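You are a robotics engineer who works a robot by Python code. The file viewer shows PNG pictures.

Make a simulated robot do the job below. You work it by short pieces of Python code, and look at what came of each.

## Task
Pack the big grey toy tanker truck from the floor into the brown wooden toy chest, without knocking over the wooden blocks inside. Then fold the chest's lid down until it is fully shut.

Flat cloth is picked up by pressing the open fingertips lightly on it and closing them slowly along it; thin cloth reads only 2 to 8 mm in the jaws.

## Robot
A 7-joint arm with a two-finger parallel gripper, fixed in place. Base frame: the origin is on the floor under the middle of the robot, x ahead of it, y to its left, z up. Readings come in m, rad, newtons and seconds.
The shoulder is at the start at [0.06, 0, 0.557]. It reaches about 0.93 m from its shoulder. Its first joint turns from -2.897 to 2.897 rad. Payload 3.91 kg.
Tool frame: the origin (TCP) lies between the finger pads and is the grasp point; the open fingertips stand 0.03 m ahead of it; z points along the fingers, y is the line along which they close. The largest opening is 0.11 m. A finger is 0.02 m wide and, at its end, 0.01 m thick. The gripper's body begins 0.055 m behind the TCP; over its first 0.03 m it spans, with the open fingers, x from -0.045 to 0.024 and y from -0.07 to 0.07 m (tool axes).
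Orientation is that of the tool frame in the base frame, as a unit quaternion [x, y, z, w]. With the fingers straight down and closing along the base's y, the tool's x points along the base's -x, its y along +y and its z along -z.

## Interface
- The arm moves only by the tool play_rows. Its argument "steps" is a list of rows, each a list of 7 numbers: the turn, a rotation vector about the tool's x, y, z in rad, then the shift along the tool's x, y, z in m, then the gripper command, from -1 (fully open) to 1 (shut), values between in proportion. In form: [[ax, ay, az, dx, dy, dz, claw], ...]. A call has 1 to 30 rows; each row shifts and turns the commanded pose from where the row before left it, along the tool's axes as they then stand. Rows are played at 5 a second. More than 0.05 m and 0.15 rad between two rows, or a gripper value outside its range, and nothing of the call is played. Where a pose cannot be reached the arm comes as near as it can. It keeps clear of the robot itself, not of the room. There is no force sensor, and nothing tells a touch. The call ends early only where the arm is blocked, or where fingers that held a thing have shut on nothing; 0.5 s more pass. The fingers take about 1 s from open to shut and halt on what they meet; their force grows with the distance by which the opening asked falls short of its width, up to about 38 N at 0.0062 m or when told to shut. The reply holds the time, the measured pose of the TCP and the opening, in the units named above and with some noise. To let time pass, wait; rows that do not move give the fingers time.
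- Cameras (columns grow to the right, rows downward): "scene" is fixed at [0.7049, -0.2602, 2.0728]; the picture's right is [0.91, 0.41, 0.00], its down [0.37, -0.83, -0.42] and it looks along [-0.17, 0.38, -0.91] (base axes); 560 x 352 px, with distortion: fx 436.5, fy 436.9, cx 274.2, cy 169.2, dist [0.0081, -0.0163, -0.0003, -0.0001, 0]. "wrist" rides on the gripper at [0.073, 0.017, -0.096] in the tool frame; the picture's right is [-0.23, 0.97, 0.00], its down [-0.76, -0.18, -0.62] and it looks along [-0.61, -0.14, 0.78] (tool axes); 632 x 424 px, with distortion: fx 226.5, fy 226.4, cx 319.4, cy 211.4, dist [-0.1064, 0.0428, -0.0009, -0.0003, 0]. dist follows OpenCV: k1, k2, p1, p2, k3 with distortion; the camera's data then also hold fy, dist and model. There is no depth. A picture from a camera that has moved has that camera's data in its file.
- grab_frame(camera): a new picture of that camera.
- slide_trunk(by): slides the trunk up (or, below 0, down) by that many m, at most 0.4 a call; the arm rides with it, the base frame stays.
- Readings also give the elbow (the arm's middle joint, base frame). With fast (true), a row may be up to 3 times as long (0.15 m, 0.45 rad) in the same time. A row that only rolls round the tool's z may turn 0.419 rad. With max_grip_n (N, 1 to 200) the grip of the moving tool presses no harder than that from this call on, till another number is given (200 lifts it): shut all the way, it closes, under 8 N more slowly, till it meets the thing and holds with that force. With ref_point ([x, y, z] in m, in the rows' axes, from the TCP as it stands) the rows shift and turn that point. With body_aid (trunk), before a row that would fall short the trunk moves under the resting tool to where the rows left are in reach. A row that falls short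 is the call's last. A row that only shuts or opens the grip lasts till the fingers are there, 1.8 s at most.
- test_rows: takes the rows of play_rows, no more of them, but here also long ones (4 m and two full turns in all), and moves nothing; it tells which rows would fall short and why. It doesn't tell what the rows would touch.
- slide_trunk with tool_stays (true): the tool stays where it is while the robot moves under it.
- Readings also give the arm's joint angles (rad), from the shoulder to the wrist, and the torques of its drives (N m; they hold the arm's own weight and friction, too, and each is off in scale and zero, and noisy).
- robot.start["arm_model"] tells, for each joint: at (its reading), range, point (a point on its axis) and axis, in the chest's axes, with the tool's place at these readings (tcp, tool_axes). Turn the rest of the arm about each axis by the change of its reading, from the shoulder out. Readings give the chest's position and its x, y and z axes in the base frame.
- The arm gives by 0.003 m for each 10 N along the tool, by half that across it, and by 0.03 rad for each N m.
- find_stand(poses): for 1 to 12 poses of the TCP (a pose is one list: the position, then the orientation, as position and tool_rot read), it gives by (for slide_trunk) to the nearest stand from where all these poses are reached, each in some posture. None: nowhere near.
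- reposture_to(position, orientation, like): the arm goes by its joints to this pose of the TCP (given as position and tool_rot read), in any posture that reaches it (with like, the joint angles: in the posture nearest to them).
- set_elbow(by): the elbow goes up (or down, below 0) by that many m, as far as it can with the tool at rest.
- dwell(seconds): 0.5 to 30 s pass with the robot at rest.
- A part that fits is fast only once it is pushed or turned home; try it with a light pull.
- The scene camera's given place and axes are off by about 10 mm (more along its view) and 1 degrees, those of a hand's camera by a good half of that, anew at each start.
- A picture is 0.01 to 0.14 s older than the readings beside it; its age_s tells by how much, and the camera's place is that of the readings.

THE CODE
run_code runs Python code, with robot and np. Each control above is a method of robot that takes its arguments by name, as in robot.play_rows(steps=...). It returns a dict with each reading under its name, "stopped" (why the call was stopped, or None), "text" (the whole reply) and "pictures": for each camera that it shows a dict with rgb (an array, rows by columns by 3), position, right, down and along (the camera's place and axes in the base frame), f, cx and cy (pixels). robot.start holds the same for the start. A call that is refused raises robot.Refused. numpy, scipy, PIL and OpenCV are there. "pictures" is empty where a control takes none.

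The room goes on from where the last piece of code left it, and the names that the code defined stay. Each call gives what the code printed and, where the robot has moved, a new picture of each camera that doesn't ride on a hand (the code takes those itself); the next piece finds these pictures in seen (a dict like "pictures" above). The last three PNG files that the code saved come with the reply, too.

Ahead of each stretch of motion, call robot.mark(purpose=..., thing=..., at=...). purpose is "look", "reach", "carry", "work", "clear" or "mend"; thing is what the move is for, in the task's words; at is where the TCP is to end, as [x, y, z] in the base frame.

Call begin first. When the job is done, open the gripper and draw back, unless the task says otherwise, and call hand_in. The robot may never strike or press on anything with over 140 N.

Request:
begin()

```text
The code runs in /workdir/runs/start0.
t: 0.0
position: [0.3376, 0.0073, 0.8313]
tool_rot: [0.0, 1.0, -0.001, 0.0]
opening: 0.1101
joint angles: [0.052, -0.243, 0.054, 1.609, 0.014, 1.775, 0.003]
joint torques: [0.12, -4.69, -0.15, -7.52, 0.01, 0.03, -0.01]
elbow: [0.0076, 0.0063, 0.9245]
trunk travel left (down, up): [-0.112, 0.078]
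chest position: [0.0005, 0.0004, 0.5557]
chest axes: [[1.0, 0.0, -0.0003], [0.0, 1.0, -0.0012], [0.0003, 0.0012, 1.0]]
at 0 s; pictures: scene
```

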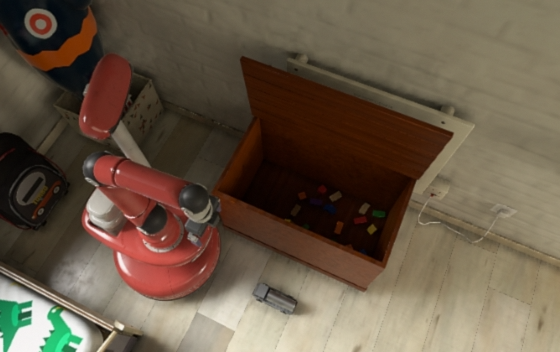

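```python
import cv2, json
from PIL import Image
from scipy.spatial.transform import Rotation as R
s=robot.start
for k,v in s.items():
    if k!='pictures': print(k, v)
p=robot.grab_frame(camera='scene')
print(p.keys())
sc=p['pictures']['scene']
print({k:v for k,v in sc.items() if k!='rgb'})
w=robot.grab_frame(camera='wrist')['pictures']['wrist']
print({k:v for k,v in w.items() if k!='rgb'})
Image.fromarray(sc['rgb']).resize((1680,1056),Image.LANCZOS).save('s0.png')
Image.fromarray(w['rgb']).resize((1264,848),Image.LANCZOS).save('w0.png')
```

```text
stopped None
text t: 0.0
position: [0.3376, 0.0073, 0.8313]
tool_rot: [0.0, 1.0, -0.001, 0.0]
opening: 0.1101
joint angles: [0.052, -0.243, 0.054, 1.609, 0.014, 1.775, 0.003]
joint torques: [0.12, -4.69, -0.15, -7.52, 0.01, 0.03, -0.01]
elbow: [0.0076, 0.0063, 0.9245]
trunk travel left (down, up): [-0.112, 0.078]
chest position: [0.0005, 0.0004, 0.5557]
chest axes: [[1.0, 0.0, -0.0003], [0.0, 1.0, -0.0012], [0.0003, 0.0012, 1.0]]
t 0.0
position [0.3376, 0.0073, 0.8313]
tool_rot [0.0, 1.0, -0.001, 0.0]
opening 0.1101
joint angles [0.052, -0.243, 0.054, 1.609, 0.014, 1.775, 0.003]
joint torques [0.12, -4.69, -0.15, -7.52, 0.01, 0.03, -0.01]
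elbow [0.0076, 0.0063, 0.9245]
trunk travel left (down, up) [-0.112, 0.078]
chest position [0.0005, 0.0004, 0.5557]
chest axes [[1.0, 0.0, -0.0003], [0.0, 1.0, -0.0012], [0.0003, 0.0012, 1.0]]
arm_model {'at': [0.05184, -0.24312, 0.05411, 1.60989, 0.01326, 1.77448, 0.00349], 'range': [[-2.86234, 2.86234], [-1.46608, 2.05949], [-2.56563, 2.56563], [0.03491, 2.56563], [-2.86234, 2.86234], [-2.00713, 2.00713], [-3.00197, 3.00197]], 'point': [[0.0599, -0.0005, -0.1673], [0.0598, -0.0006, 0.0002], [0.0328, 0.0006, 0.1092], [0.0066, 0.0037, 0.3728], [0.1072, 0.0045, 0.4324], [0.3373, 0.0053, 0.48], [0.3373, 0.0054, 0.41]], 'axis': [[0.0003, 0.0012, -1.0], [0.0518, 0.9987, 0.0012], [-0.2407, 0.0113, 0.9705], [-0.0008, 0.9999, -0.0119], [0.9793, 0.0032, 0.2026], [-0.0035, 1.0, 0.0012], [0.0003, 0.0012, -1.0]], 'slides': [False, False, False, False, False, False, False], 'tcp': [0.3374, 0.0055, 0.275], 'tool_axes': [[-1.0, 0.0, -0.0003], [0.0, 1.0, 0.0012], [0.0003, 0.0012, -1.0]]}
dict_keys(['stopped', 'text', 'taken', 'pictures'])
{'position': array([ 0.7049, -0.2602,  2.0728]), 'right': array([0.9116, 0.4112, 0.    ]), 'down': array([ 0.374 , -0.8292, -0.4153]), 'along': array([-0.1708,  0.3786, -0.9097]), 'f': 436.5, 'cx': 274.2, 'cy': 169.2, 'fy': 436.9, 'dist': array([ 0.0081, -0.0163, -0.0003, -0.0001,  0.    ]), 'model': 'radial', 'age_s': 0.036}
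{'position': array([0.2646, 0.0237, 0.9271]), 'right': array([ 0.2277,  0.9737, -0.0031]), 'down': array([ 0.7624, -0.1764,  0.6226]), 'along': array([ 0.6057, -0.1441, -0.7825]), 'f': 226.5, 'cx': 319.4, 'cy': 211.4, 'fy': 226.4, 'dist': array([-0.1064,  0.0428, -0.0009, -0.0003,  0.    ]), 'model': 'radial', 'age_s': 0.026}
at 2 s; pictures: s0.png, w0.png
```

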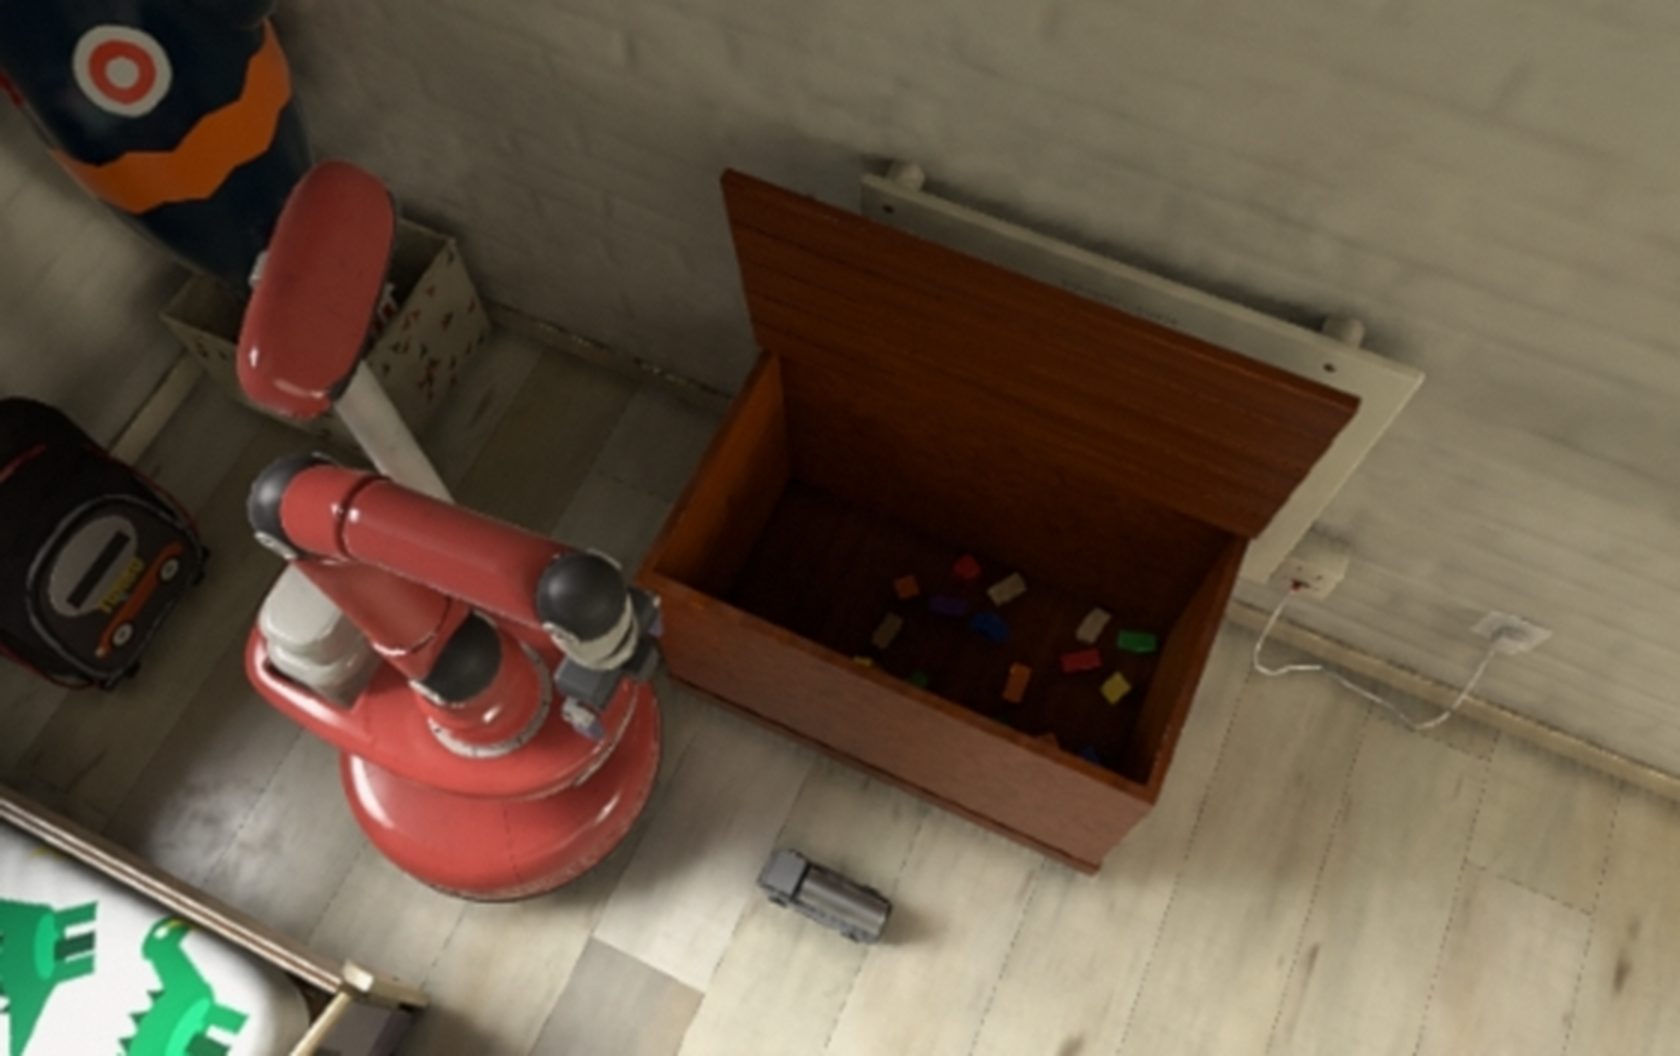

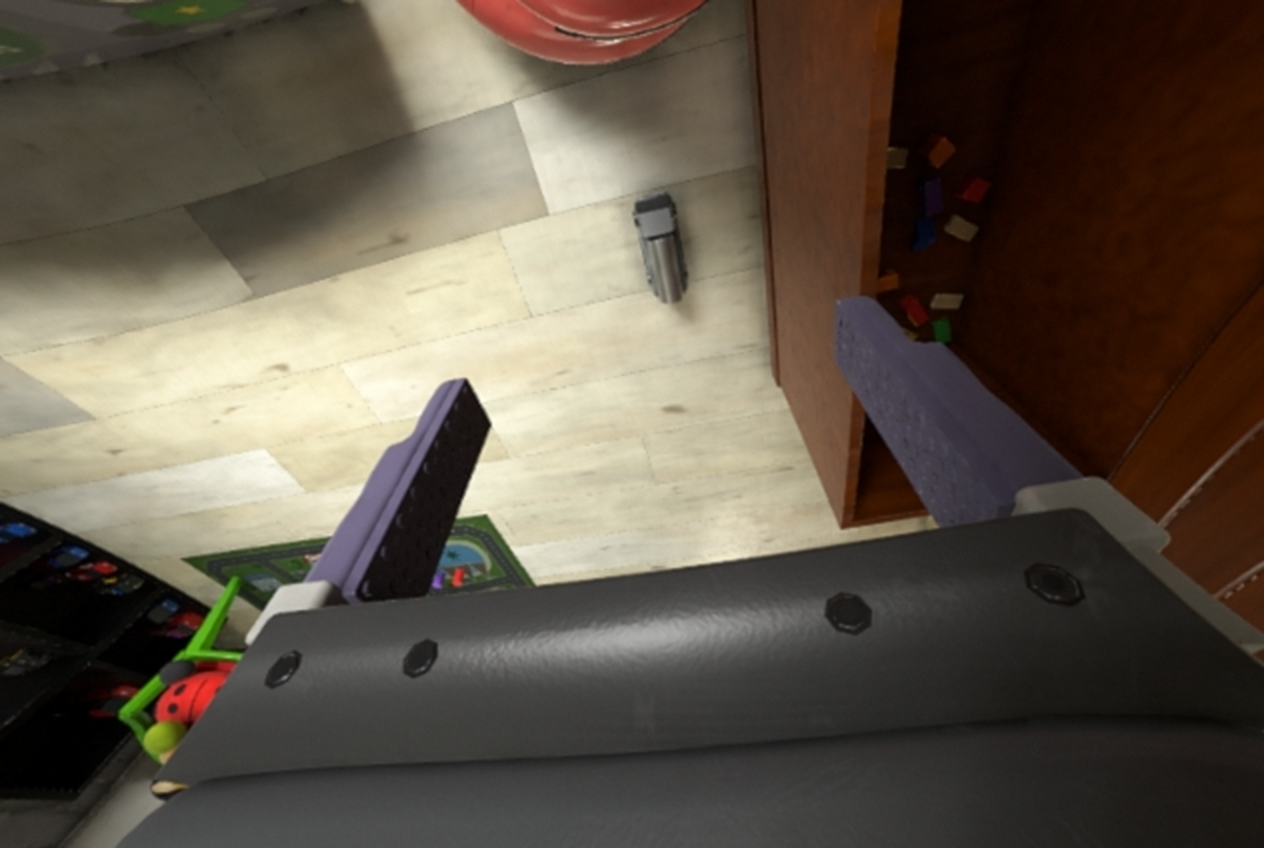

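```python
def Kof(c): return np.array([[c['f'],0,c['cx']],[0,c['fy'],c['cy']],[0,0,1.]])
def Rof(c): return np.array([c['right'],c['down'],c['along']])
def ray(c,u,v):
    p=cv2.undistortPointsIter(np.array([[[u,v]]],float),Kof(c),np.array(c['dist'],float),None,None,(3,100,1e-9))[0,0]
    d=Rof(c).T@np.array([p[0],p[1],1]); return np.array(c['position']),d/np.linalg.norm(d)
def onz(c,u,v,z):
    o,d=ray(c,u,v); return o+d*(z-o[2])/d[2]
def onpl(c,u,v,n,k):
    o,d=ray(c,u,v); n=np.array(n,float); return o+d*(k-o@n)/(d@n)
def proj(c,P):
    P=np.atleast_2d(np.array(P,float)); Q=(P-c['position'])@Rof(c).T
    return cv2.projectPoints(Q,np.zeros(3),np.zeros(3),Kof(c),np.array(c['dist'],float))[0][:,0]
def tri(*obs):
    A=np.zeros((3,3));b=np.zeros(3);rs=[]
    for c,u,v in obs:
        o,d=ray(c,u,v);M=np.eye(3)-np.outer(d,d);A+=M;b+=M@o;rs.append((o,M))
    P=np.linalg.solve(A,b); return P,[round(float(np.linalg.norm(M@(P-o))),4) for o,M in rs]
def crop(c,x0,y0,x1,y1,k,name,gam=1.0,grid=10,pts=None):
    im=c['rgb'] if isinstance(c,dict) else c
    a=im[y0:y1,x0:x1].astype(float)/255
    a=(np.clip(a,0,1)**gam*255).astype(np.uint8)
    a=cv2.resize(a,None,fx=k,fy=k,interpolation=cv2.INTER_CUBIC)
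    a=np.ascontiguousarray(a)
    if grid:
        for x in range((x0//grid+1)*grid,x1,grid):
            X=int((x-x0+.5)*k); cv2.line(a,(X,0),(X,8),(0,255,255),1); cv2.putText(a,str(x),(X-12,20),0,.35,(0,255,255),1)
            for y in range((y0//grid+1)*grid,y1,grid): cv2.circle(a,(X,int((y-y0+.5)*k)),1,(0,255,255),-1)
        for y in range((y0//grid+1)*grid,y1,grid):
            Y=int((y-y0+.5)*k); cv2.line(a,(0,Y),(8,Y),(0,255,255),1); cv2.putText(a,str(y),(10,Y+4),0,.35,(0,255,255),1)
    if pts is not None:
        for u,v in pts: cv2.drawMarker(a,(int((u-x0+.5)*k),int((v-y0+.5)*k)),(0,255,0),cv2.MARKER_CROSS,9,1)
    Image.fromarray(a).save(name)
def avg(cam,n=6):
    ps=[robot.grab_frame(camera=cam)['pictures'][cam] for i in range(n)]
    c=dict(ps[-1]); c['rgb']=np.mean([p['rgb'] for p in ps],0)
    for k in ['position','right','down','along']: c[k]=np.mean([p[k] for p in ps],0)
    return c
np.set_printoptions(precision=4,suppress=True)
sc0=avg('scene',8); w0=avg('wrist',6)
crop(sc0,200,40,470,300,5,'a.png',.55,20)
crop(sc0,240,270,310,325,14,'b.png',.8,10)
crop(w0,295,80,365,165,12,'c.png',.8,10)
```

```text
at 2 s; pictures: a.png, b.png, c.png
```

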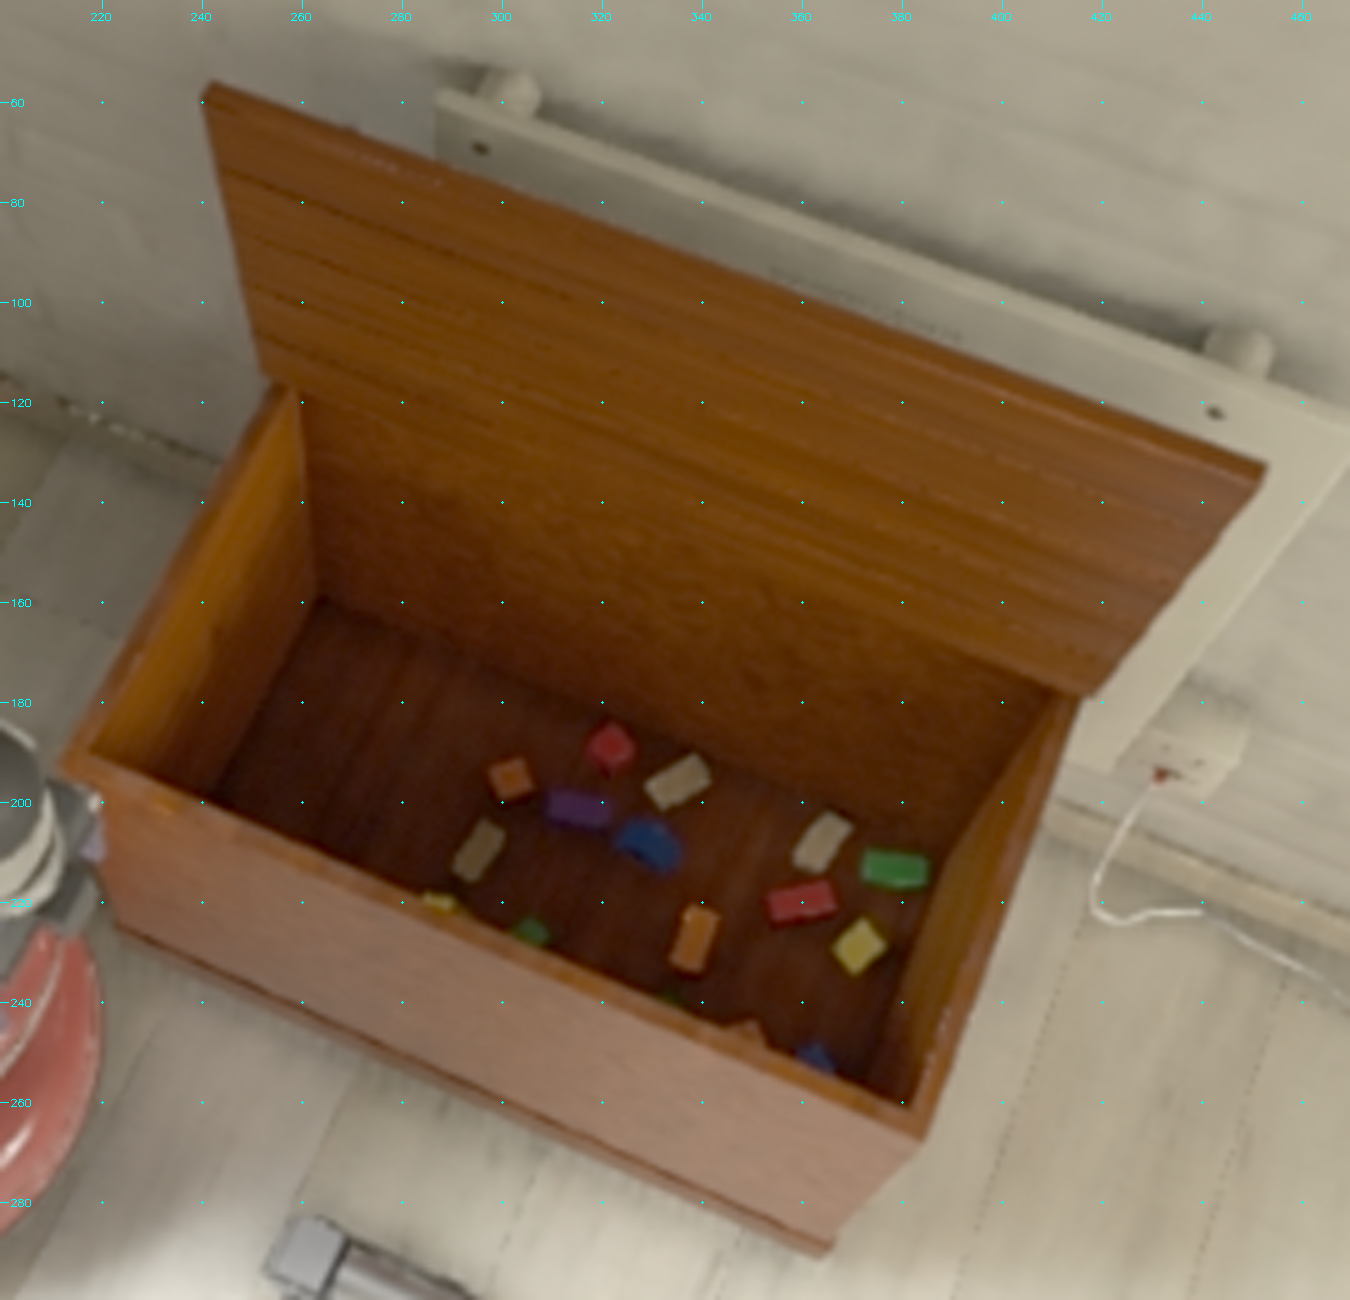

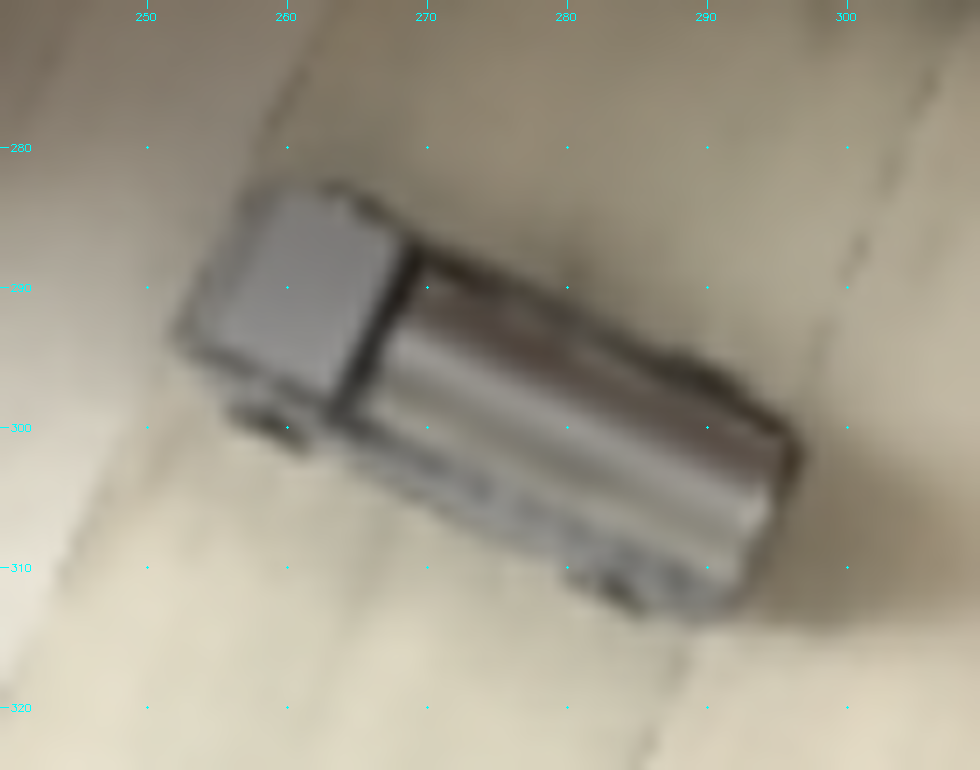

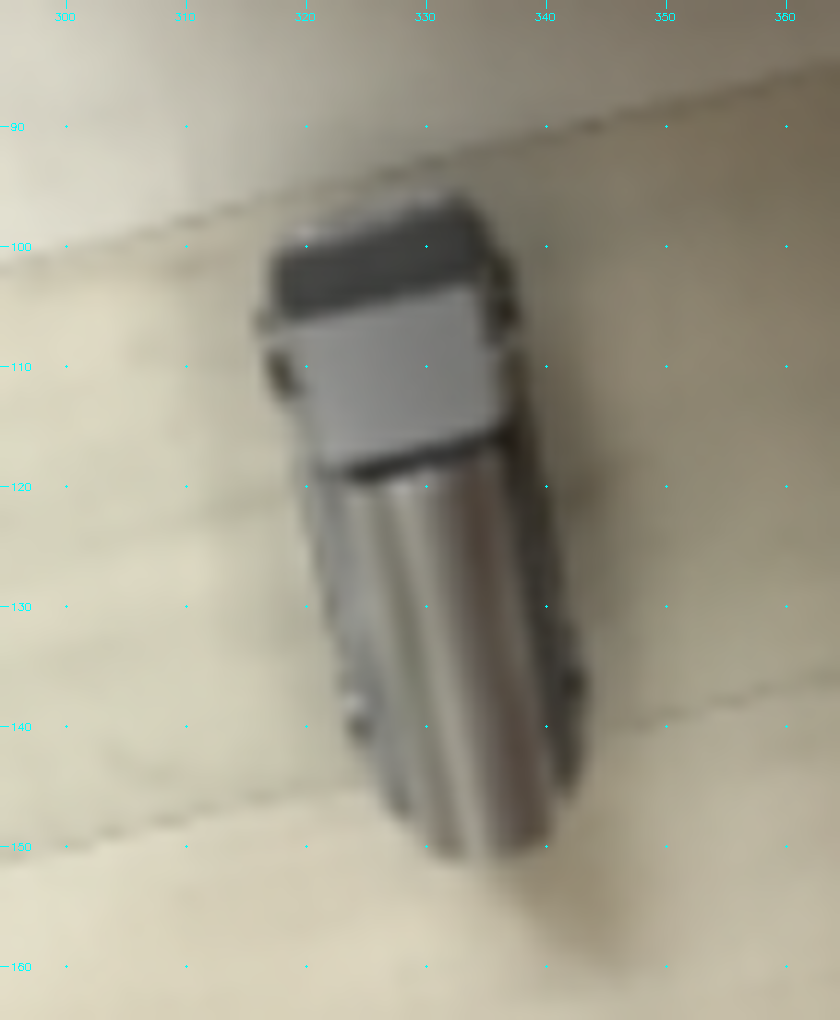

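```python
crop(w0,350,0,632,300,4,'a.png',.55,20)
print('cab', tri((sc0,261,290.3),(w0,328,110.5)))
print('cab rear -y', tri((sc0,262.5,298),(w0,321.3,118.7)))
print('cab rear +y', tri((sc0,268,286.5),(w0,336.5,115)))
print('tank end', tri((sc0,294.5,305),(w0,334.5,151.3)))
print('chest front bottom right', onz(sc0,364,291,0), onz(w0,388.5,193,0))
print('chest front top right', tri((sc0,384.5,267),(w0,421,264)))
for n,uv in dict(FL=(211.5,193),FR=(384.5,267),BR=(416,180),BL=(254,116)).items():
    print(n,[onz(sc0,*uv,z) for z in (.40,.45)])
print(onz(sc0,223,226,0))
for n,a,b in [('orange',(302,195),(470,75)),('red',(322,189),(488,95)),('wood',(335,196),(481,114)),('purple',(315,201),(466,98)),('wood2',(364,208),(473,150.5)),('red2',(360,220),(457,155))]:
    print(n,tri((sc0,*a),(w0,*b)))
```

```text
cab (array([ 0.5074,  0.0094, -0.0205]), [0.0099, 0.0099])
cab rear -y (array([ 0.5291, -0.0222, -0.0034]), [0.011, 0.011])
cab rear +y (array([ 0.531 ,  0.0387, -0.0182]), [0.0091, 0.0091])
tank end (array([0.6758, 0.0058, 0.0039]), [0.0137, 0.0137])
chest front bottom right [ 0.9492  0.2089 -0.    ] [0.946  0.2132 0.    ]
chest front top right (array([0.9367, 0.221 , 0.4488]), [0.0003, 0.0003])
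FL [array([0.2001, 0.2321, 0.4   ]), array([0.2152, 0.2174, 0.45  ])]
FR [array([0.9437, 0.2352, 0.4   ]), array([0.9366, 0.2204, 0.45  ])]
BR [array([0.9493, 0.6337, 0.4   ]), array([0.942, 0.607, 0.45 ])]
BL [array([0.2016, 0.6365, 0.4   ]), array([0.2166, 0.6097, 0.45  ])]
[0.2122 0.2186 0.    ]
orange (array([ 0.4956,  0.5534, -0.0412]), [0.0088, 0.0088])
red (array([ 0.5778,  0.6186, -0.0148]), [0.0114, 0.0114])
wood (array([ 0.6535,  0.6155, -0.0298]), [0.0103, 0.0103])
purple (array([ 0.5719,  0.542 , -0.0229]), [0.007, 0.007])
wood2 (array([ 0.8131,  0.6094, -0.0235]), [0.0069, 0.0069])
red2 (array([ 0.8168,  0.5365, -0.0178]), [0.0045, 0.0045])
at 2 s; pictures: a.png
```

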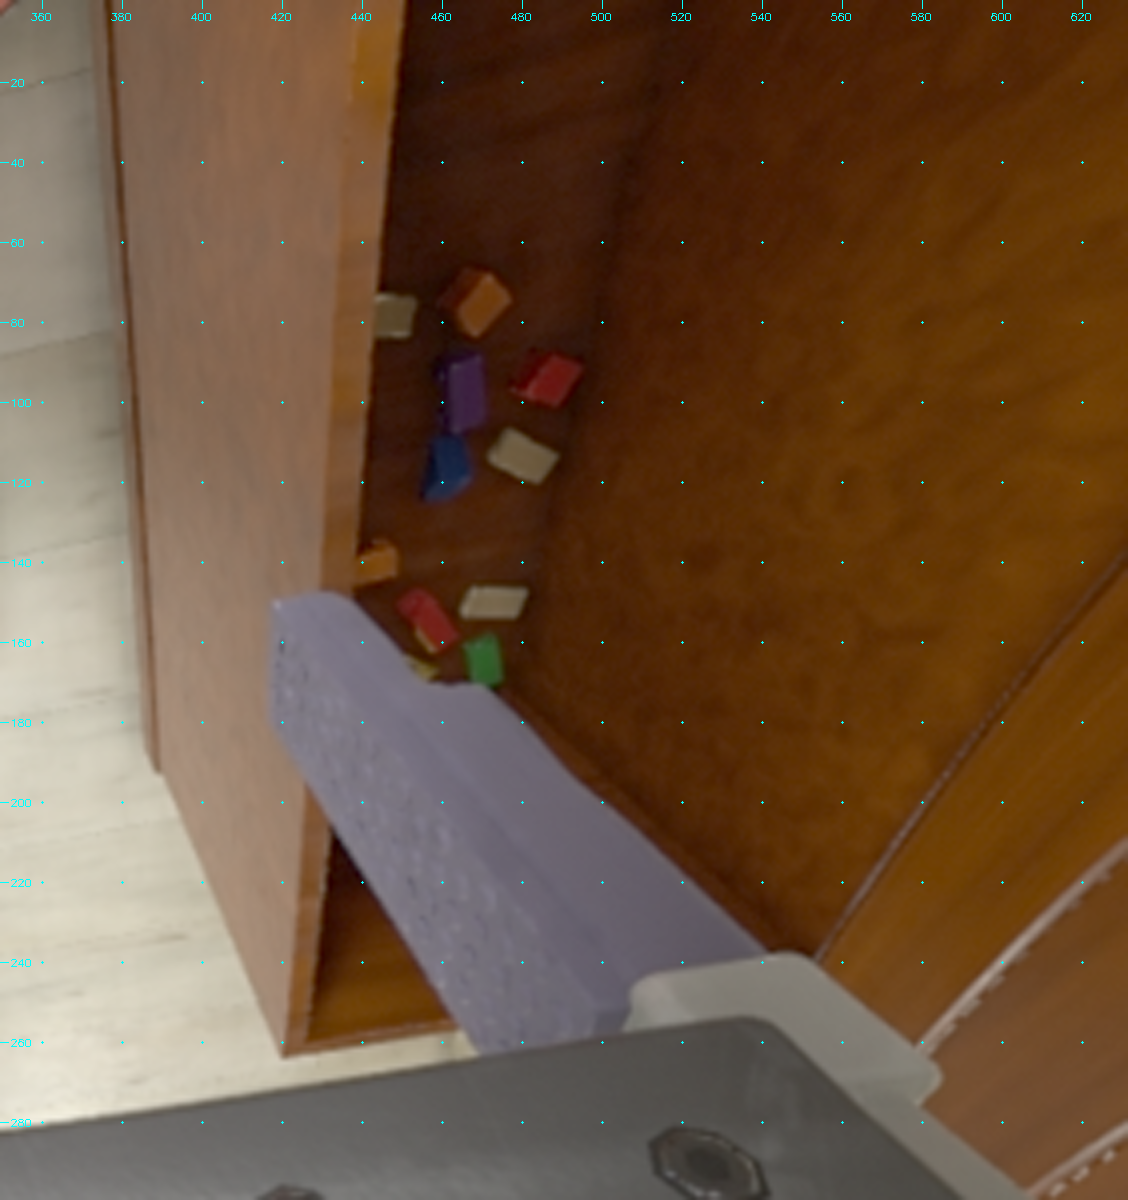

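```python
am=robot.start['arm_model']
AT=np.array(am['at']);PT=np.array(am['point']);AX=np.array(am['axis']);RG=np.array(am['range'])
def fk(q,cz=0.5557):
    Rm=np.eye(3);t=np.zeros(3);pts=[];axs=[]
    for i in range(7):
        pts.append(Rm@PT[i]+t);axs.append(Rm@AX[i])
        Ri=R.from_rotvec(AX[i]/np.linalg.norm(AX[i])*(q[i]-AT[i])).as_matrix()
        t=t+Rm@(PT[i]-Ri@PT[i]);Rm=Rm@Ri
    off=np.array([0,0,cz])
    return Rm@np.array(am['tcp'])+t+off,Rm@np.array(am['tool_axes']).T,np.array(pts)+off,np.array(axs)
p,Rm,pts,axs=fk(AT)
print(fk(np.zeros(7)))
P0=np.array(s['position'])
mk=[P0+[0,.06,-.03],P0+[0,-.06,-.03],P0+[0,.07,.055],P0+[0,-.07,.055],P0+[0,-.1,.1],P0+[0,.1,.1]]+list(pts)
crop(sc0,70,130,240,260,7,'a.png',.7,10,proj(sc0,mk))
crop(sc0,165,175,235,255,14,'b.png',.7,10,proj(sc0,mk))
for x in (0.205,):
    print('lid TL',onpl(sc0,240.3,59.5,[1,0,0],x),onpl(sc0,242,55.5,[1,0,0],x),onpl(sc0,252,114,[1,0,0],x))
print('lid TR',onpl(sc0,451.5,137,[1,0,0],.947),onpl(sc0,453,132.5,[1,0,0],.947),onpl(sc0,419,179,[1,0,0],.947))
for n,uv in dict(orange=(302,195),wood=(295,210),yel=(287,220),green=(306,226),red=(322,189)).items(): print(n,onz(sc0,*uv,.05))
print('inner corner',onz(sc0,263,159,.02))
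for z in (.06,.08,.1): print(onz(w0,328,110.5,z),onz(w0,334.5,151.3,z),onz(sc0,261,290.3,z),onz(sc0,294.5,305,z))
```

```text
(array([ 0.0595, -0.0017,  1.4809]), array([[ 1.    , -0.0003, -0.0003],
       [ 0.0003,  1.    , -0.0012],
       [ 0.0003,  0.0012,  1.    ]]), array([[ 0.0599, -0.0005,  0.3884],
       [ 0.0598, -0.0006,  0.5559],
       [ 0.0598, -0.0008,  0.6682],
       [ 0.0977, -0.0011,  0.9304],
       [ 0.0597, -0.0012,  1.041 ],
       [ 0.0596, -0.0015,  1.2759],
       [ 0.0596, -0.0015,  1.3459]]), array([[ 0.0003,  0.0012, -1.    ],
       [-0.    ,  1.    ,  0.0012],
       [-0.0003, -0.0012,  1.    ],
       [-0.0001,  1.    ,  0.0011],
       [-0.0003, -0.0011,  1.    ],
       [-0.0003,  1.    ,  0.0012],
       [-0.0003, -0.0012,  1.    ]]))
lid TL [0.205  0.5667 0.8722] [0.205  0.5807 0.8774] [0.205  0.6141 0.452 ]
lid TR [0.947  0.5952 0.8328] [0.947  0.6129 0.8337] [0.947  0.5991 0.4816]
orange [0.5086 0.5102 0.05  ]
wood [0.5078 0.4239 0.05  ]
yel [0.4925 0.3611 0.05  ]
green [0.5878 0.3711 0.05  ]
red [0.5872 0.5808 0.05  ]
inner corner [0.2421 0.6234 0.02  ]
[0.4828 0.0024 0.06  ] [ 0.6457 -0.0051  0.06  ] [0.5189 0.0077 0.06  ] [0.6812 0.0112 0.06  ]
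[0.4778 0.0029 0.08  ] [ 0.6369 -0.0044  0.08  ] [0.5207 0.005  0.08  ] [0.6815 0.0085 0.08  ]
[0.4728 0.0034 0.1   ] [ 0.6281 -0.0038  0.1   ] [0.5226 0.0024 0.1   ] [0.6817 0.0058 0.1   ]
at 2 s; pictures: a.png, b.png
```

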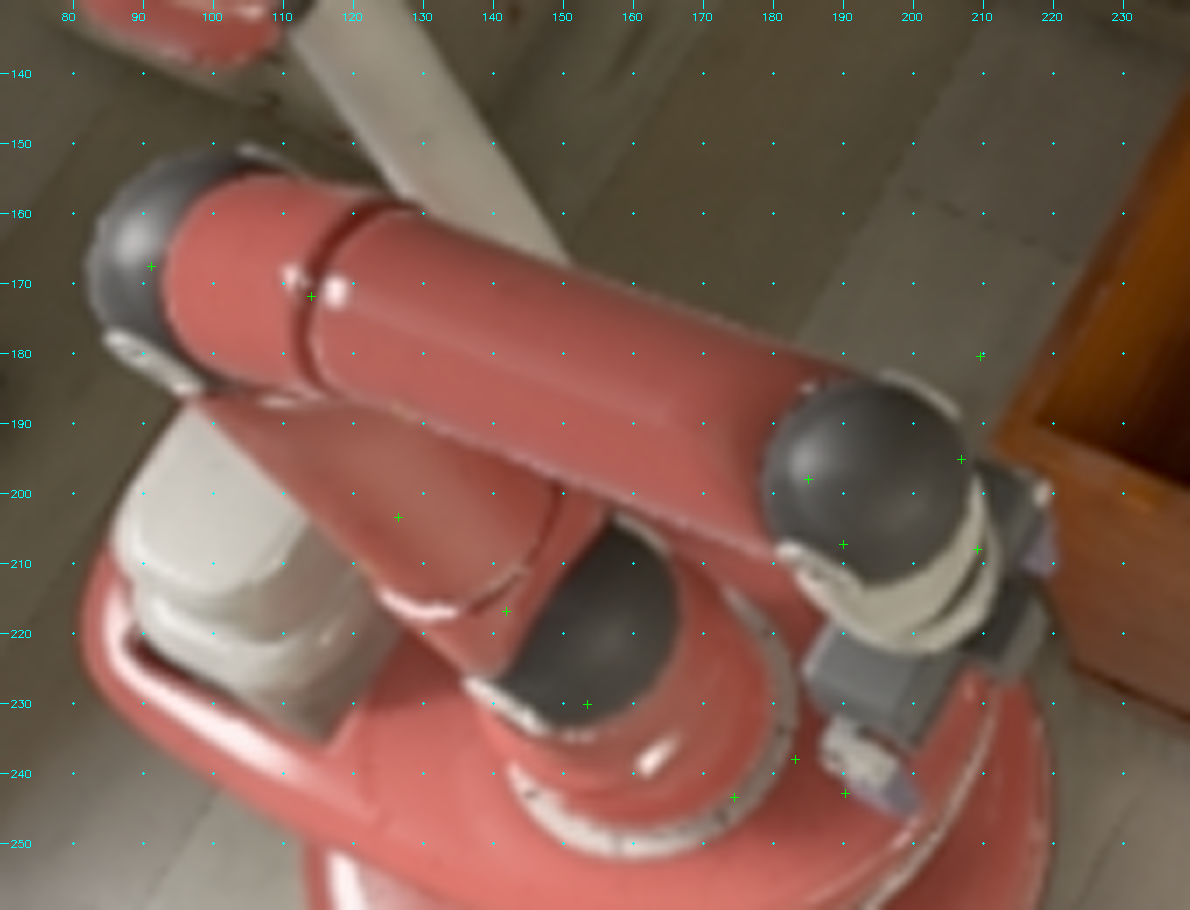

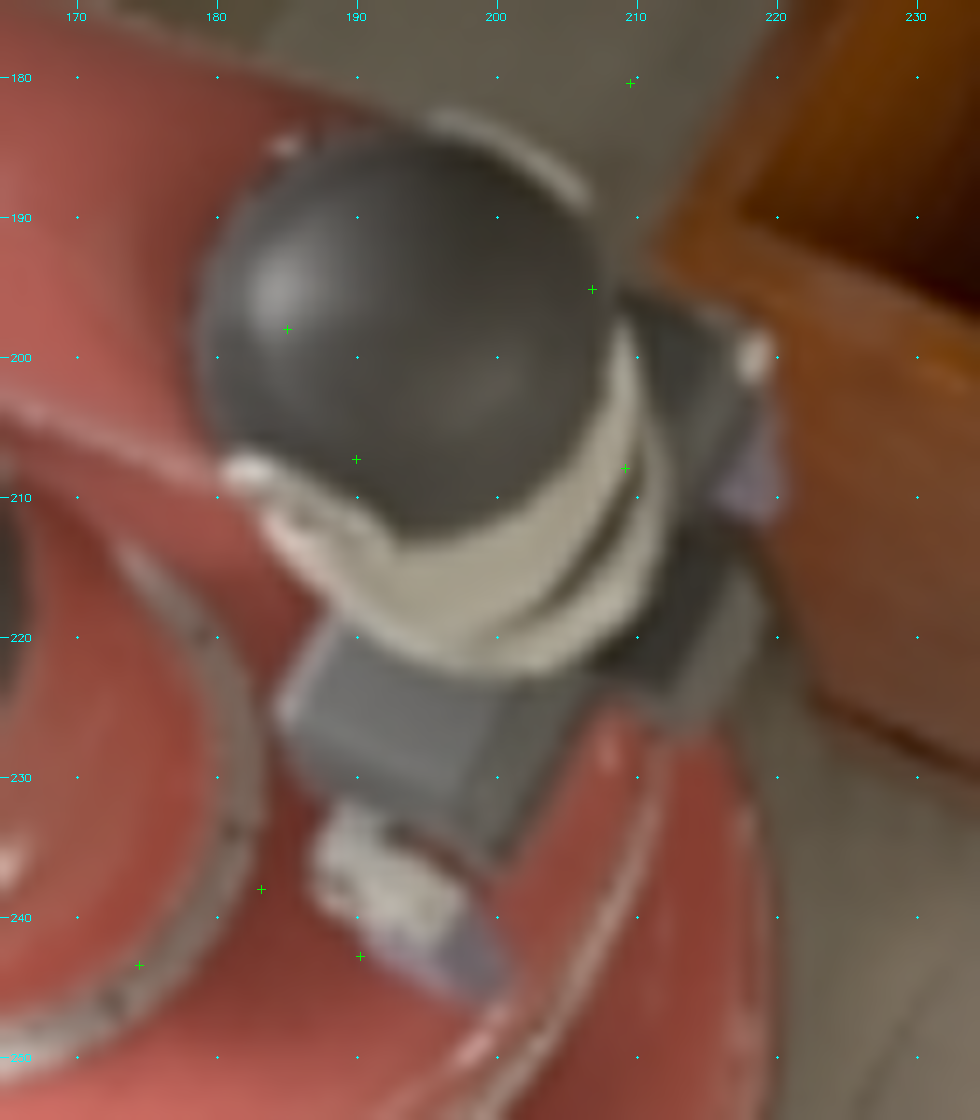

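```python
from scipy.spatial.transform import Slerp
st=dict(s)
def pose(r=None):
    r=r or st; return np.array(r['position']),R.from_quat(r['tool_rot'])
DOWN=R.from_quat([0,1,0,0])
def yawR(deg): return R.from_euler('z',deg,degrees=True)*DOWN
def rows_of(poses,g,start=None):
    p,r=start or pose(); rows=[]
    gs=np.broadcast_to(g,len(poses))
    for (p2,r2),gg in zip(poses,gs):
        rows.append([float(x) for x in list((r.inv()*r2).as_rotvec())+list(r.inv().apply(np.array(p2)-p))+[gg]]); p,r=np.array(p2),r2
    return rows
def ease(n,a=0.25):
    t=(np.arange(n)+.5)/n; v=np.minimum(1,np.minimum(t,1-t)/a); v=np.sin(v*np.pi/2); return np.cumsum(v)/v.sum()
def line(p1,r1,n,start=None):
    p,r=start or pose(); sl=Slerp([0,1],R.concatenate([r,r1]))
    return [(p+(np.array(p1)-p)*u,sl(min(u,1))) for u in ease(n)]
def play(rows,**k):
    global st
    r=robot.play_rows(steps=rows,**k); st=r; print(r['stopped'],'|',r['text']); return r
tgt=[0.555,0.0,0.21]
rows=rows_of(line(tgt,yawR(-1.5),19),-1)
print(np.abs(np.array(rows)).max(0)); print(robot.test_rows(steps=rows)['text'])
robot.mark(purpose='reach',thing='big grey toy tanker truck',at=tgt)
r=play(rows); st1=r
w1=avg('wrist',6); sc1=avg('scene',6)
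crop(w1,0,0,632,424,2,'a.png',.8,40)
```

```text
[0.0001 0.     0.0017 0.014  0.0003 0.0399 1.    ]
every row is in reach
None | t: 6.4
position: [0.557, 0.0005, 0.2095]
tool_rot: [0.013, 1.0, 0.0, -0.002]
opening: 0.1101
joint angles: [0.019, 1.004, 0.023, 1.772, -0.044, 0.367, 0.061]
joint torques: [0.08, -23.03, 0.16, -3.75, 0.02, 0.01, -0.02]
elbow: [0.394, -0.007, 0.7248]
joints allow a turn about the tool's z of: [3.84, -4.014]
trunk travel left (down, up): [-0.112, 0.078]
chest position: [0.0014, 0.001, 0.5562]
chest axes: [[1.0, 0.0, -0.0032], [0.0, 1.0, -0.0011], [0.0032, 0.0011, 1.0]]
at 6 s; pictures: scene, a.png
```

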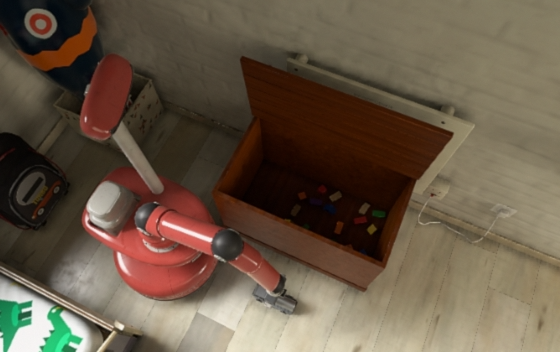

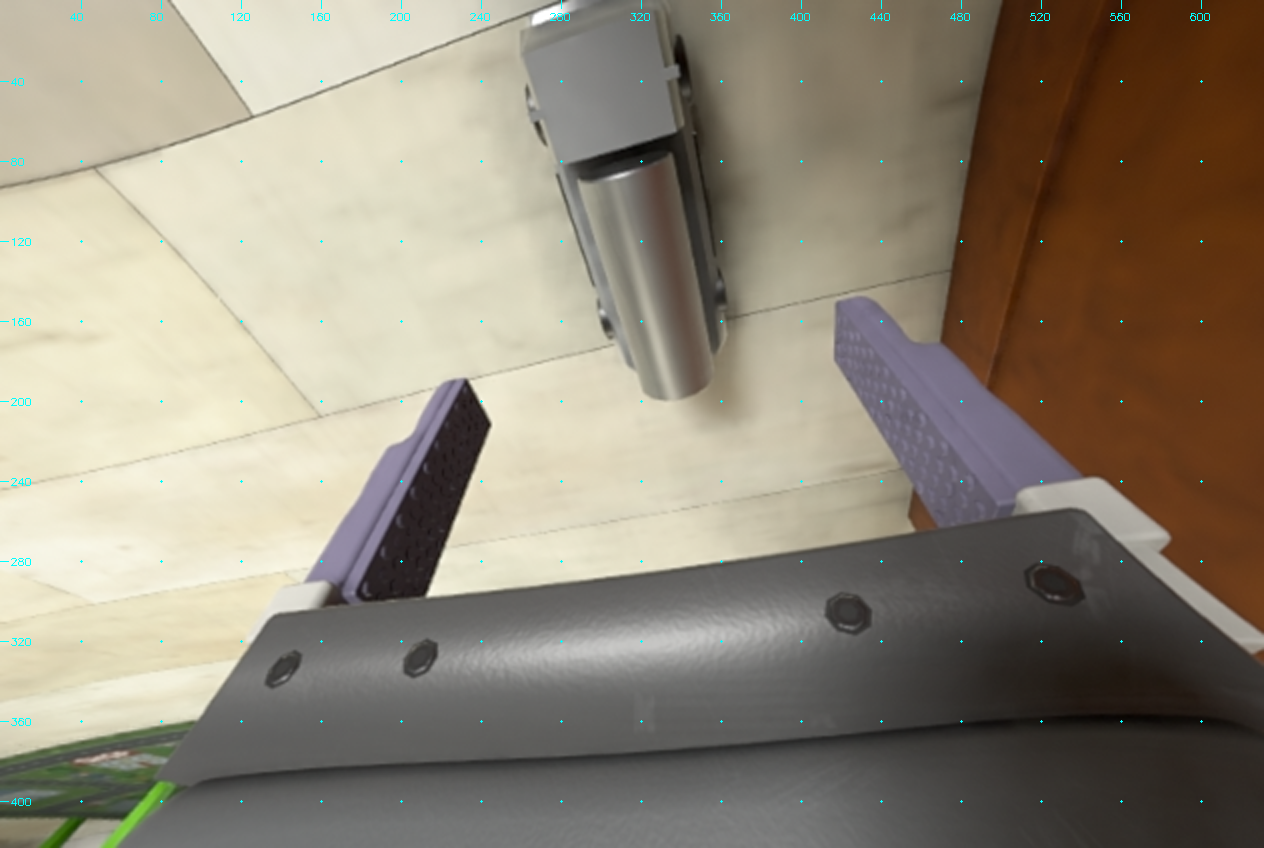

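```python
crop(w1,230,0,400,215,5,'a.png',.8,10)
crop(w0,80,30,400,260,4,'b.png',1.3,20)
crop(sc0,170,230,560,352,4,'c.png',1.1,20)
pp,rr=pose()
print(proj(w1,[pp+rr.apply([x,y,.03]) for y in (-.055,.055) for x in (.01,-.01)]))
```

```text
[[235.0219 184.7688]
 [247.4349 208.0042]
 [405.0896 148.7282]
 [405.2938 177.1404]]
at 6 s; pictures: a.png, b.png, c.png
```

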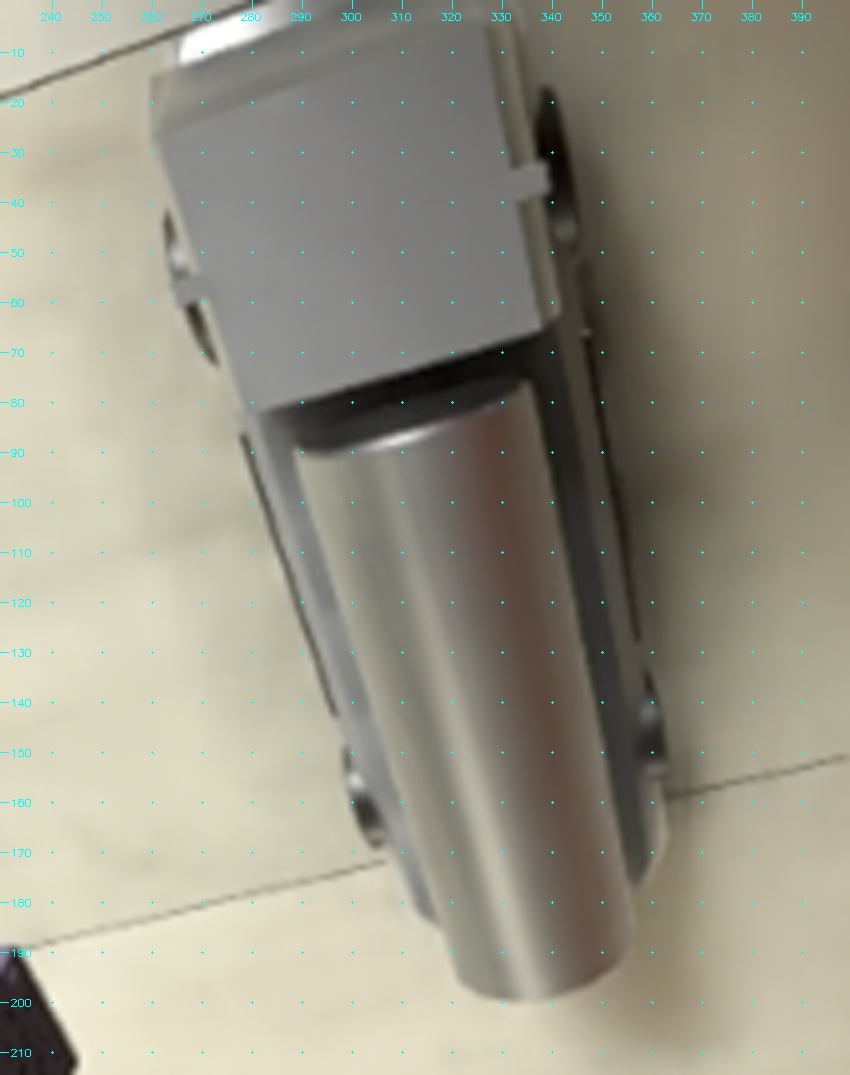

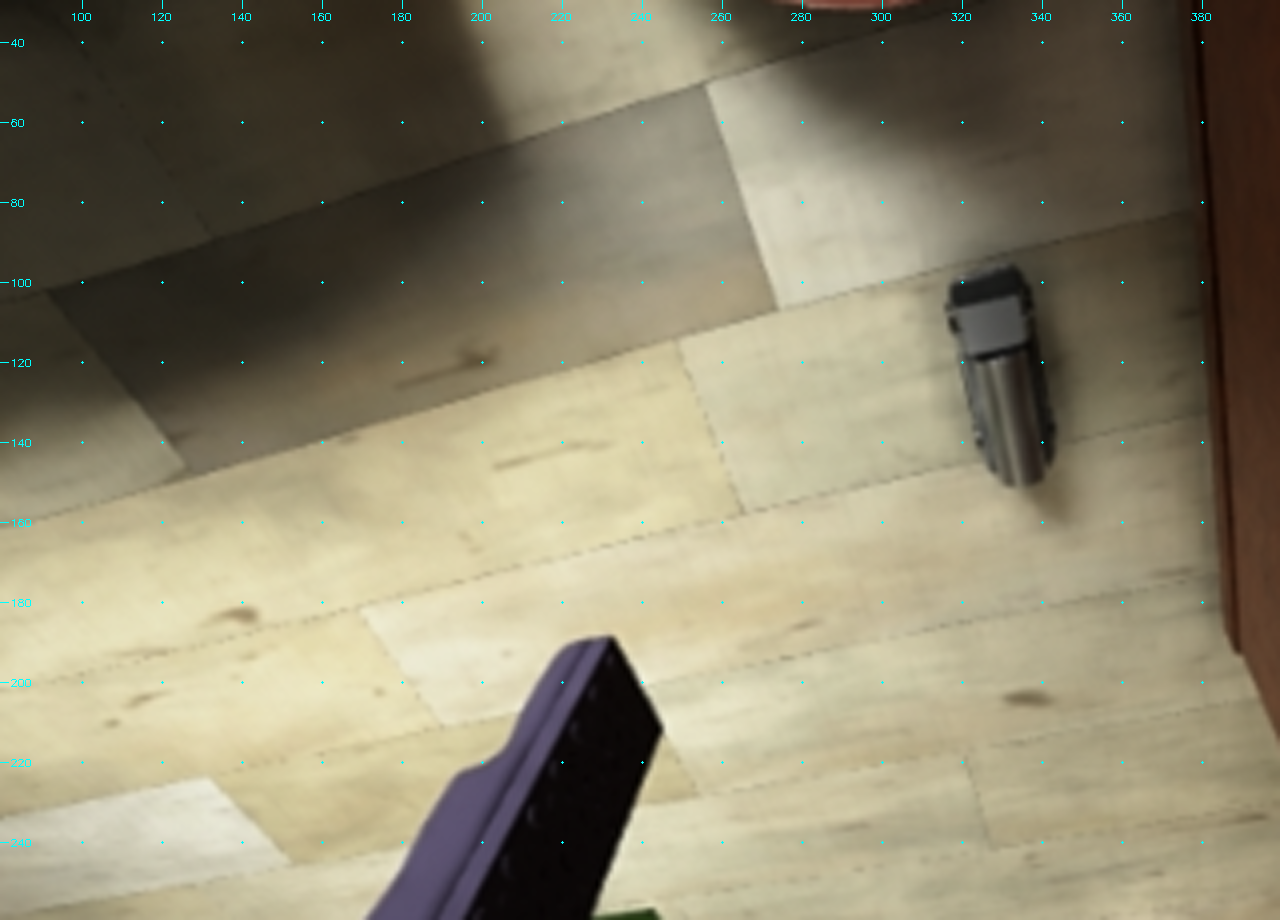

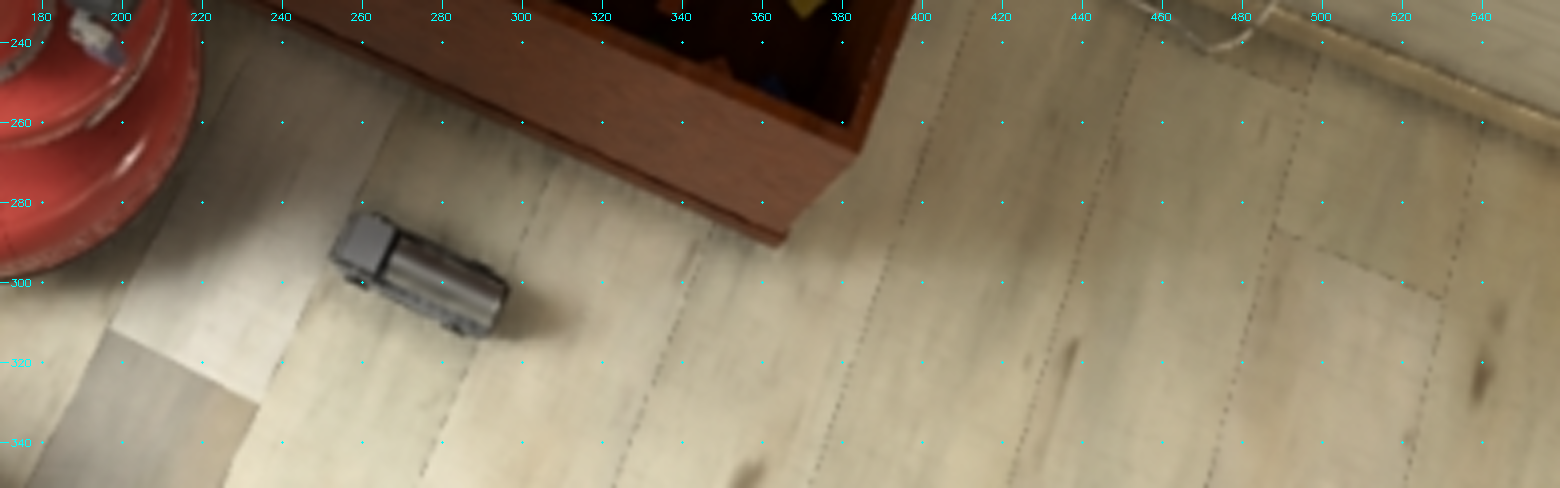

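```python
from scipy.optimize import least_squares
def corr(c,d):
    c=dict(c);M=Rof(c);U,_,V=np.linalg.svd(M);M=U@V
    c['position']=np.array(c['position'])+M.T@d[3:]
    M=R.from_rotvec(d[:3]).as_matrix()@M
    c['right'],c['down'],c['along']=M; return c
V={'s':sc0,'w0':w0,'w1':w1}
OB={ # name:(z or None, obs)
'A':(0,{'w0':(256,50.5),'s':(196.5,311.5)}),
'B':(0,{'w0':(274,107),'w1':(126.3,58),'s':(234,330.5)}),
'C':(0,{'w0':(249,114.3),'w1':(47.5,83.5)}),
'D':(0,{'w0':(265.8,157.7),'w1':(160,207.5)}),
'E':(0,{'w0':(387.5,192.7),'s':(364.5,291.5)}),
'knot':(0,{'w0':(336,203.8),'s':(356,348.5)}),
'FR':(None,{'w0':(420.3,263.5),'s':(384.5,267.5)}),
'cab1':(None,{'w0':(321.5,118.7),'w1':(281.3,82.3),'s':(262.5,298)}),
'cab2':(None,{'w0':(336.5,115),'w1':(338.3,65.3),'s':(268,286.5)}),
'tank':(None,{'w0':(335,151.3),'w1':(338,199.8),'s':(294.8,305)}),
'orange':(None,{'w0':(470.5,75),'s':(302,194.5)}),
'wood':(None,{'w0':(480.3,113.3),'s':(335.2,195.7)}),
'purple':(None,{'w0':(466,97.5),'s':(315.4,200.7)}),
'wood2':(None,{'w0':(473,150),'s':(364,208)}),
'red2':(None,{'w0':(457,154.3),'s':(360,220)}),
'green':(None,{'w0':(470.5,164.5),'s':(378.5,213)}),
}
KN=[('s',P0+[0,-.061,-.03],(198.8,244.3),1.),('s',P0+[0,.061,-.03],(218,209.3),1.),('s',fk(AT)[2][5]+[0,.0015,0],(193.3,198.5),1.)]
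def ba(verbose=True):
    names=list(OB); X0=[tri(*[(V[k],*uv) for k,uv in OB[n][1].items()])[0] for n in names]
    p1,r1=pose(st1)
    def res(x):
        C={k:corr(c,x[:6] if k[0]=='s' else x[6:12]) for k,c in V.items()}
        r=list(x[:3]/.015)+list(x[3:6]/[.01,.01,.02])+list(x[6:9]/.009)+list(x[9:12]/.005)+[x[12]/.003]
        for i,n in enumerate(names):
            P=x[13+3*i:16+3*i]
            if OB[n][0] is not None: r.append((P[2]-OB[n][0])/.001)
            for k,uv in OB[n][1].items(): r+=list((proj(C[k],P)[0]-uv)/.6)
        for k,P,uv,sg in KN: r+=list((proj(C[k],P)[0]-uv)/sg)
        h=.056+x[12]
        r+=list((proj(C['w1'],[p1+r1.apply([xx,y,.03]) for y in (-h,h) for xx in (.01,-.01)])-[(232.5,188.5),(245,211.5),(417,149.5),(417,179)]).ravel()/2)
        return np.array(r)
    o=least_squares(res,np.r_[np.zeros(13),np.ravel(X0)],loss='soft_l1')
    if verbose:
        print(o.x[:6],o.x[6:13],'rms',np.sqrt(np.mean(o.fun**2)),np.abs(o.fun).max())
        for i,n in enumerate(names): print(n,o.x[13+3*i:16+3*i])
    return o.x[:6],o.x[6:12]
ds,dw=ba()
S=corr(sc0,ds);W1=corr(w1,dw)
for z in (.05,.06):
  print(z,[onz(W1,*uv,z) for uv in [(288,89),(335.3,76),(320.5,192),(356.5,184)]])
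print('wheels',[onz(W1,*uv,.018) for uv in [(264,57),(345,34),(300,160),(363,145)]])
print('chassis',[onz(W1,*uv,.03) for uv in [(277.5,87),(348,66),(296,143),(357.5,127)]])
print('cabfront',[onz(W1,*uv,.065) for uv in [(260,15),(333,0)]], [onz(corr(w0,dw),*uv,.02) for uv in [(317.5,99.5),(333,95.5)]])
```

```text
[-0.0073  0.0148 -0.0009 -0.0028  0.0038 -0.0125] [ 0.007  -0.0053  0.0002 -0.0034 -0.0033  0.0058  0.0012] rms 0.8473927722872011 6.3389568202321795
A [ 0.2502 -0.1984 -0.    ]
B [ 0.4444 -0.1998 -0.0002]
C [ 0.4453 -0.3078  0.0002]
D [ 0.6388 -0.3085  0.    ]
E [0.9255 0.207  0.0002]
knot [ 0.9645 -0.0461 -0.0001]
FR [0.909  0.2099 0.4671]
cab1 [ 0.5087 -0.0257  0.0653]
cab2 [0.508  0.0284 0.0697]
tank [ 0.6467 -0.0011  0.0762]
orange [0.4731 0.5045 0.061 ]
wood [0.6237 0.5775 0.0388]
purple [0.5461 0.5021 0.0586]
wood2 [0.7767 0.5745 0.0413]
red2 [0.7801 0.505  0.0462]
green [0.8509 0.5803 0.0355]
0.05 [array([ 0.5179, -0.0238,  0.05  ]), array([0.5184, 0.0247, 0.05  ]), array([ 0.6474, -0.0231,  0.05  ]), array([0.6471, 0.0251, 0.05  ])]
0.06 [array([ 0.5166, -0.0223,  0.06  ]), array([0.517 , 0.0244, 0.06  ]), array([ 0.6408, -0.0215,  0.06  ]), array([0.6405, 0.0248, 0.06  ])]
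wheels [array([ 0.4855, -0.0433,  0.018 ]), array([0.4874, 0.0437, 0.018 ]), array([ 0.6106, -0.042 ,  0.018 ]), array([0.6106, 0.0439, 0.018 ])]
chassis [array([ 0.5157, -0.0373,  0.03  ]), array([0.5151, 0.0403, 0.03  ]), array([ 0.5819, -0.0375,  0.03  ]), array([0.5811, 0.0396, 0.03  ])]
cabfront [array([ 0.4571, -0.0254,  0.065 ]), array([0.4631, 0.0339, 0.065 ])] [array([ 0.4511, -0.029 ,  0.02  ]), array([0.4502, 0.0298, 0.02  ])]
at 6 s; pictures: none, as the robot has not moved
```

```python
tgt=[0.549,0.001,0.069]
robot.mark(purpose='reach',thing='big grey toy tanker truck',at=tgt)
rows=rows_of(line(tgt,yawR(0),8),-1)+[[0,0,0,0,0,0,1]]
r=play(rows,max_grip_n=32); st2=r
w2=avg('wrist',4)
crop(w2,0,0,632,424,2,'a.png',.8,40)
```

```text
None | t: 10.3
position: [0.5475, 0.0007, 0.0713]
tool_rot: [0.001, 1.0, -0.001, 0.001]
opening: 0.046
joint angles: [0.009, 1.337, 0.014, 1.583, -0.052, 0.216, 0.051]
joint torques: [-0.2, -23.85, -0.05, -3.07, 0.02, 0.02, 0.02]
elbow: [0.4338, -0.0018, 0.6054]
joints allow a turn about the tool's z of: [4.014, -4.014]
trunk travel left (down, up): [-0.112, 0.078]
chest position: [0.0016, 0.001, 0.5562]
chest axes: [[1.0, 0.0, -0.0033], [0.0, 1.0, -0.0011], [0.0033, 0.0011, 1.0]]
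at 10 s; pictures: scene, a.png
```

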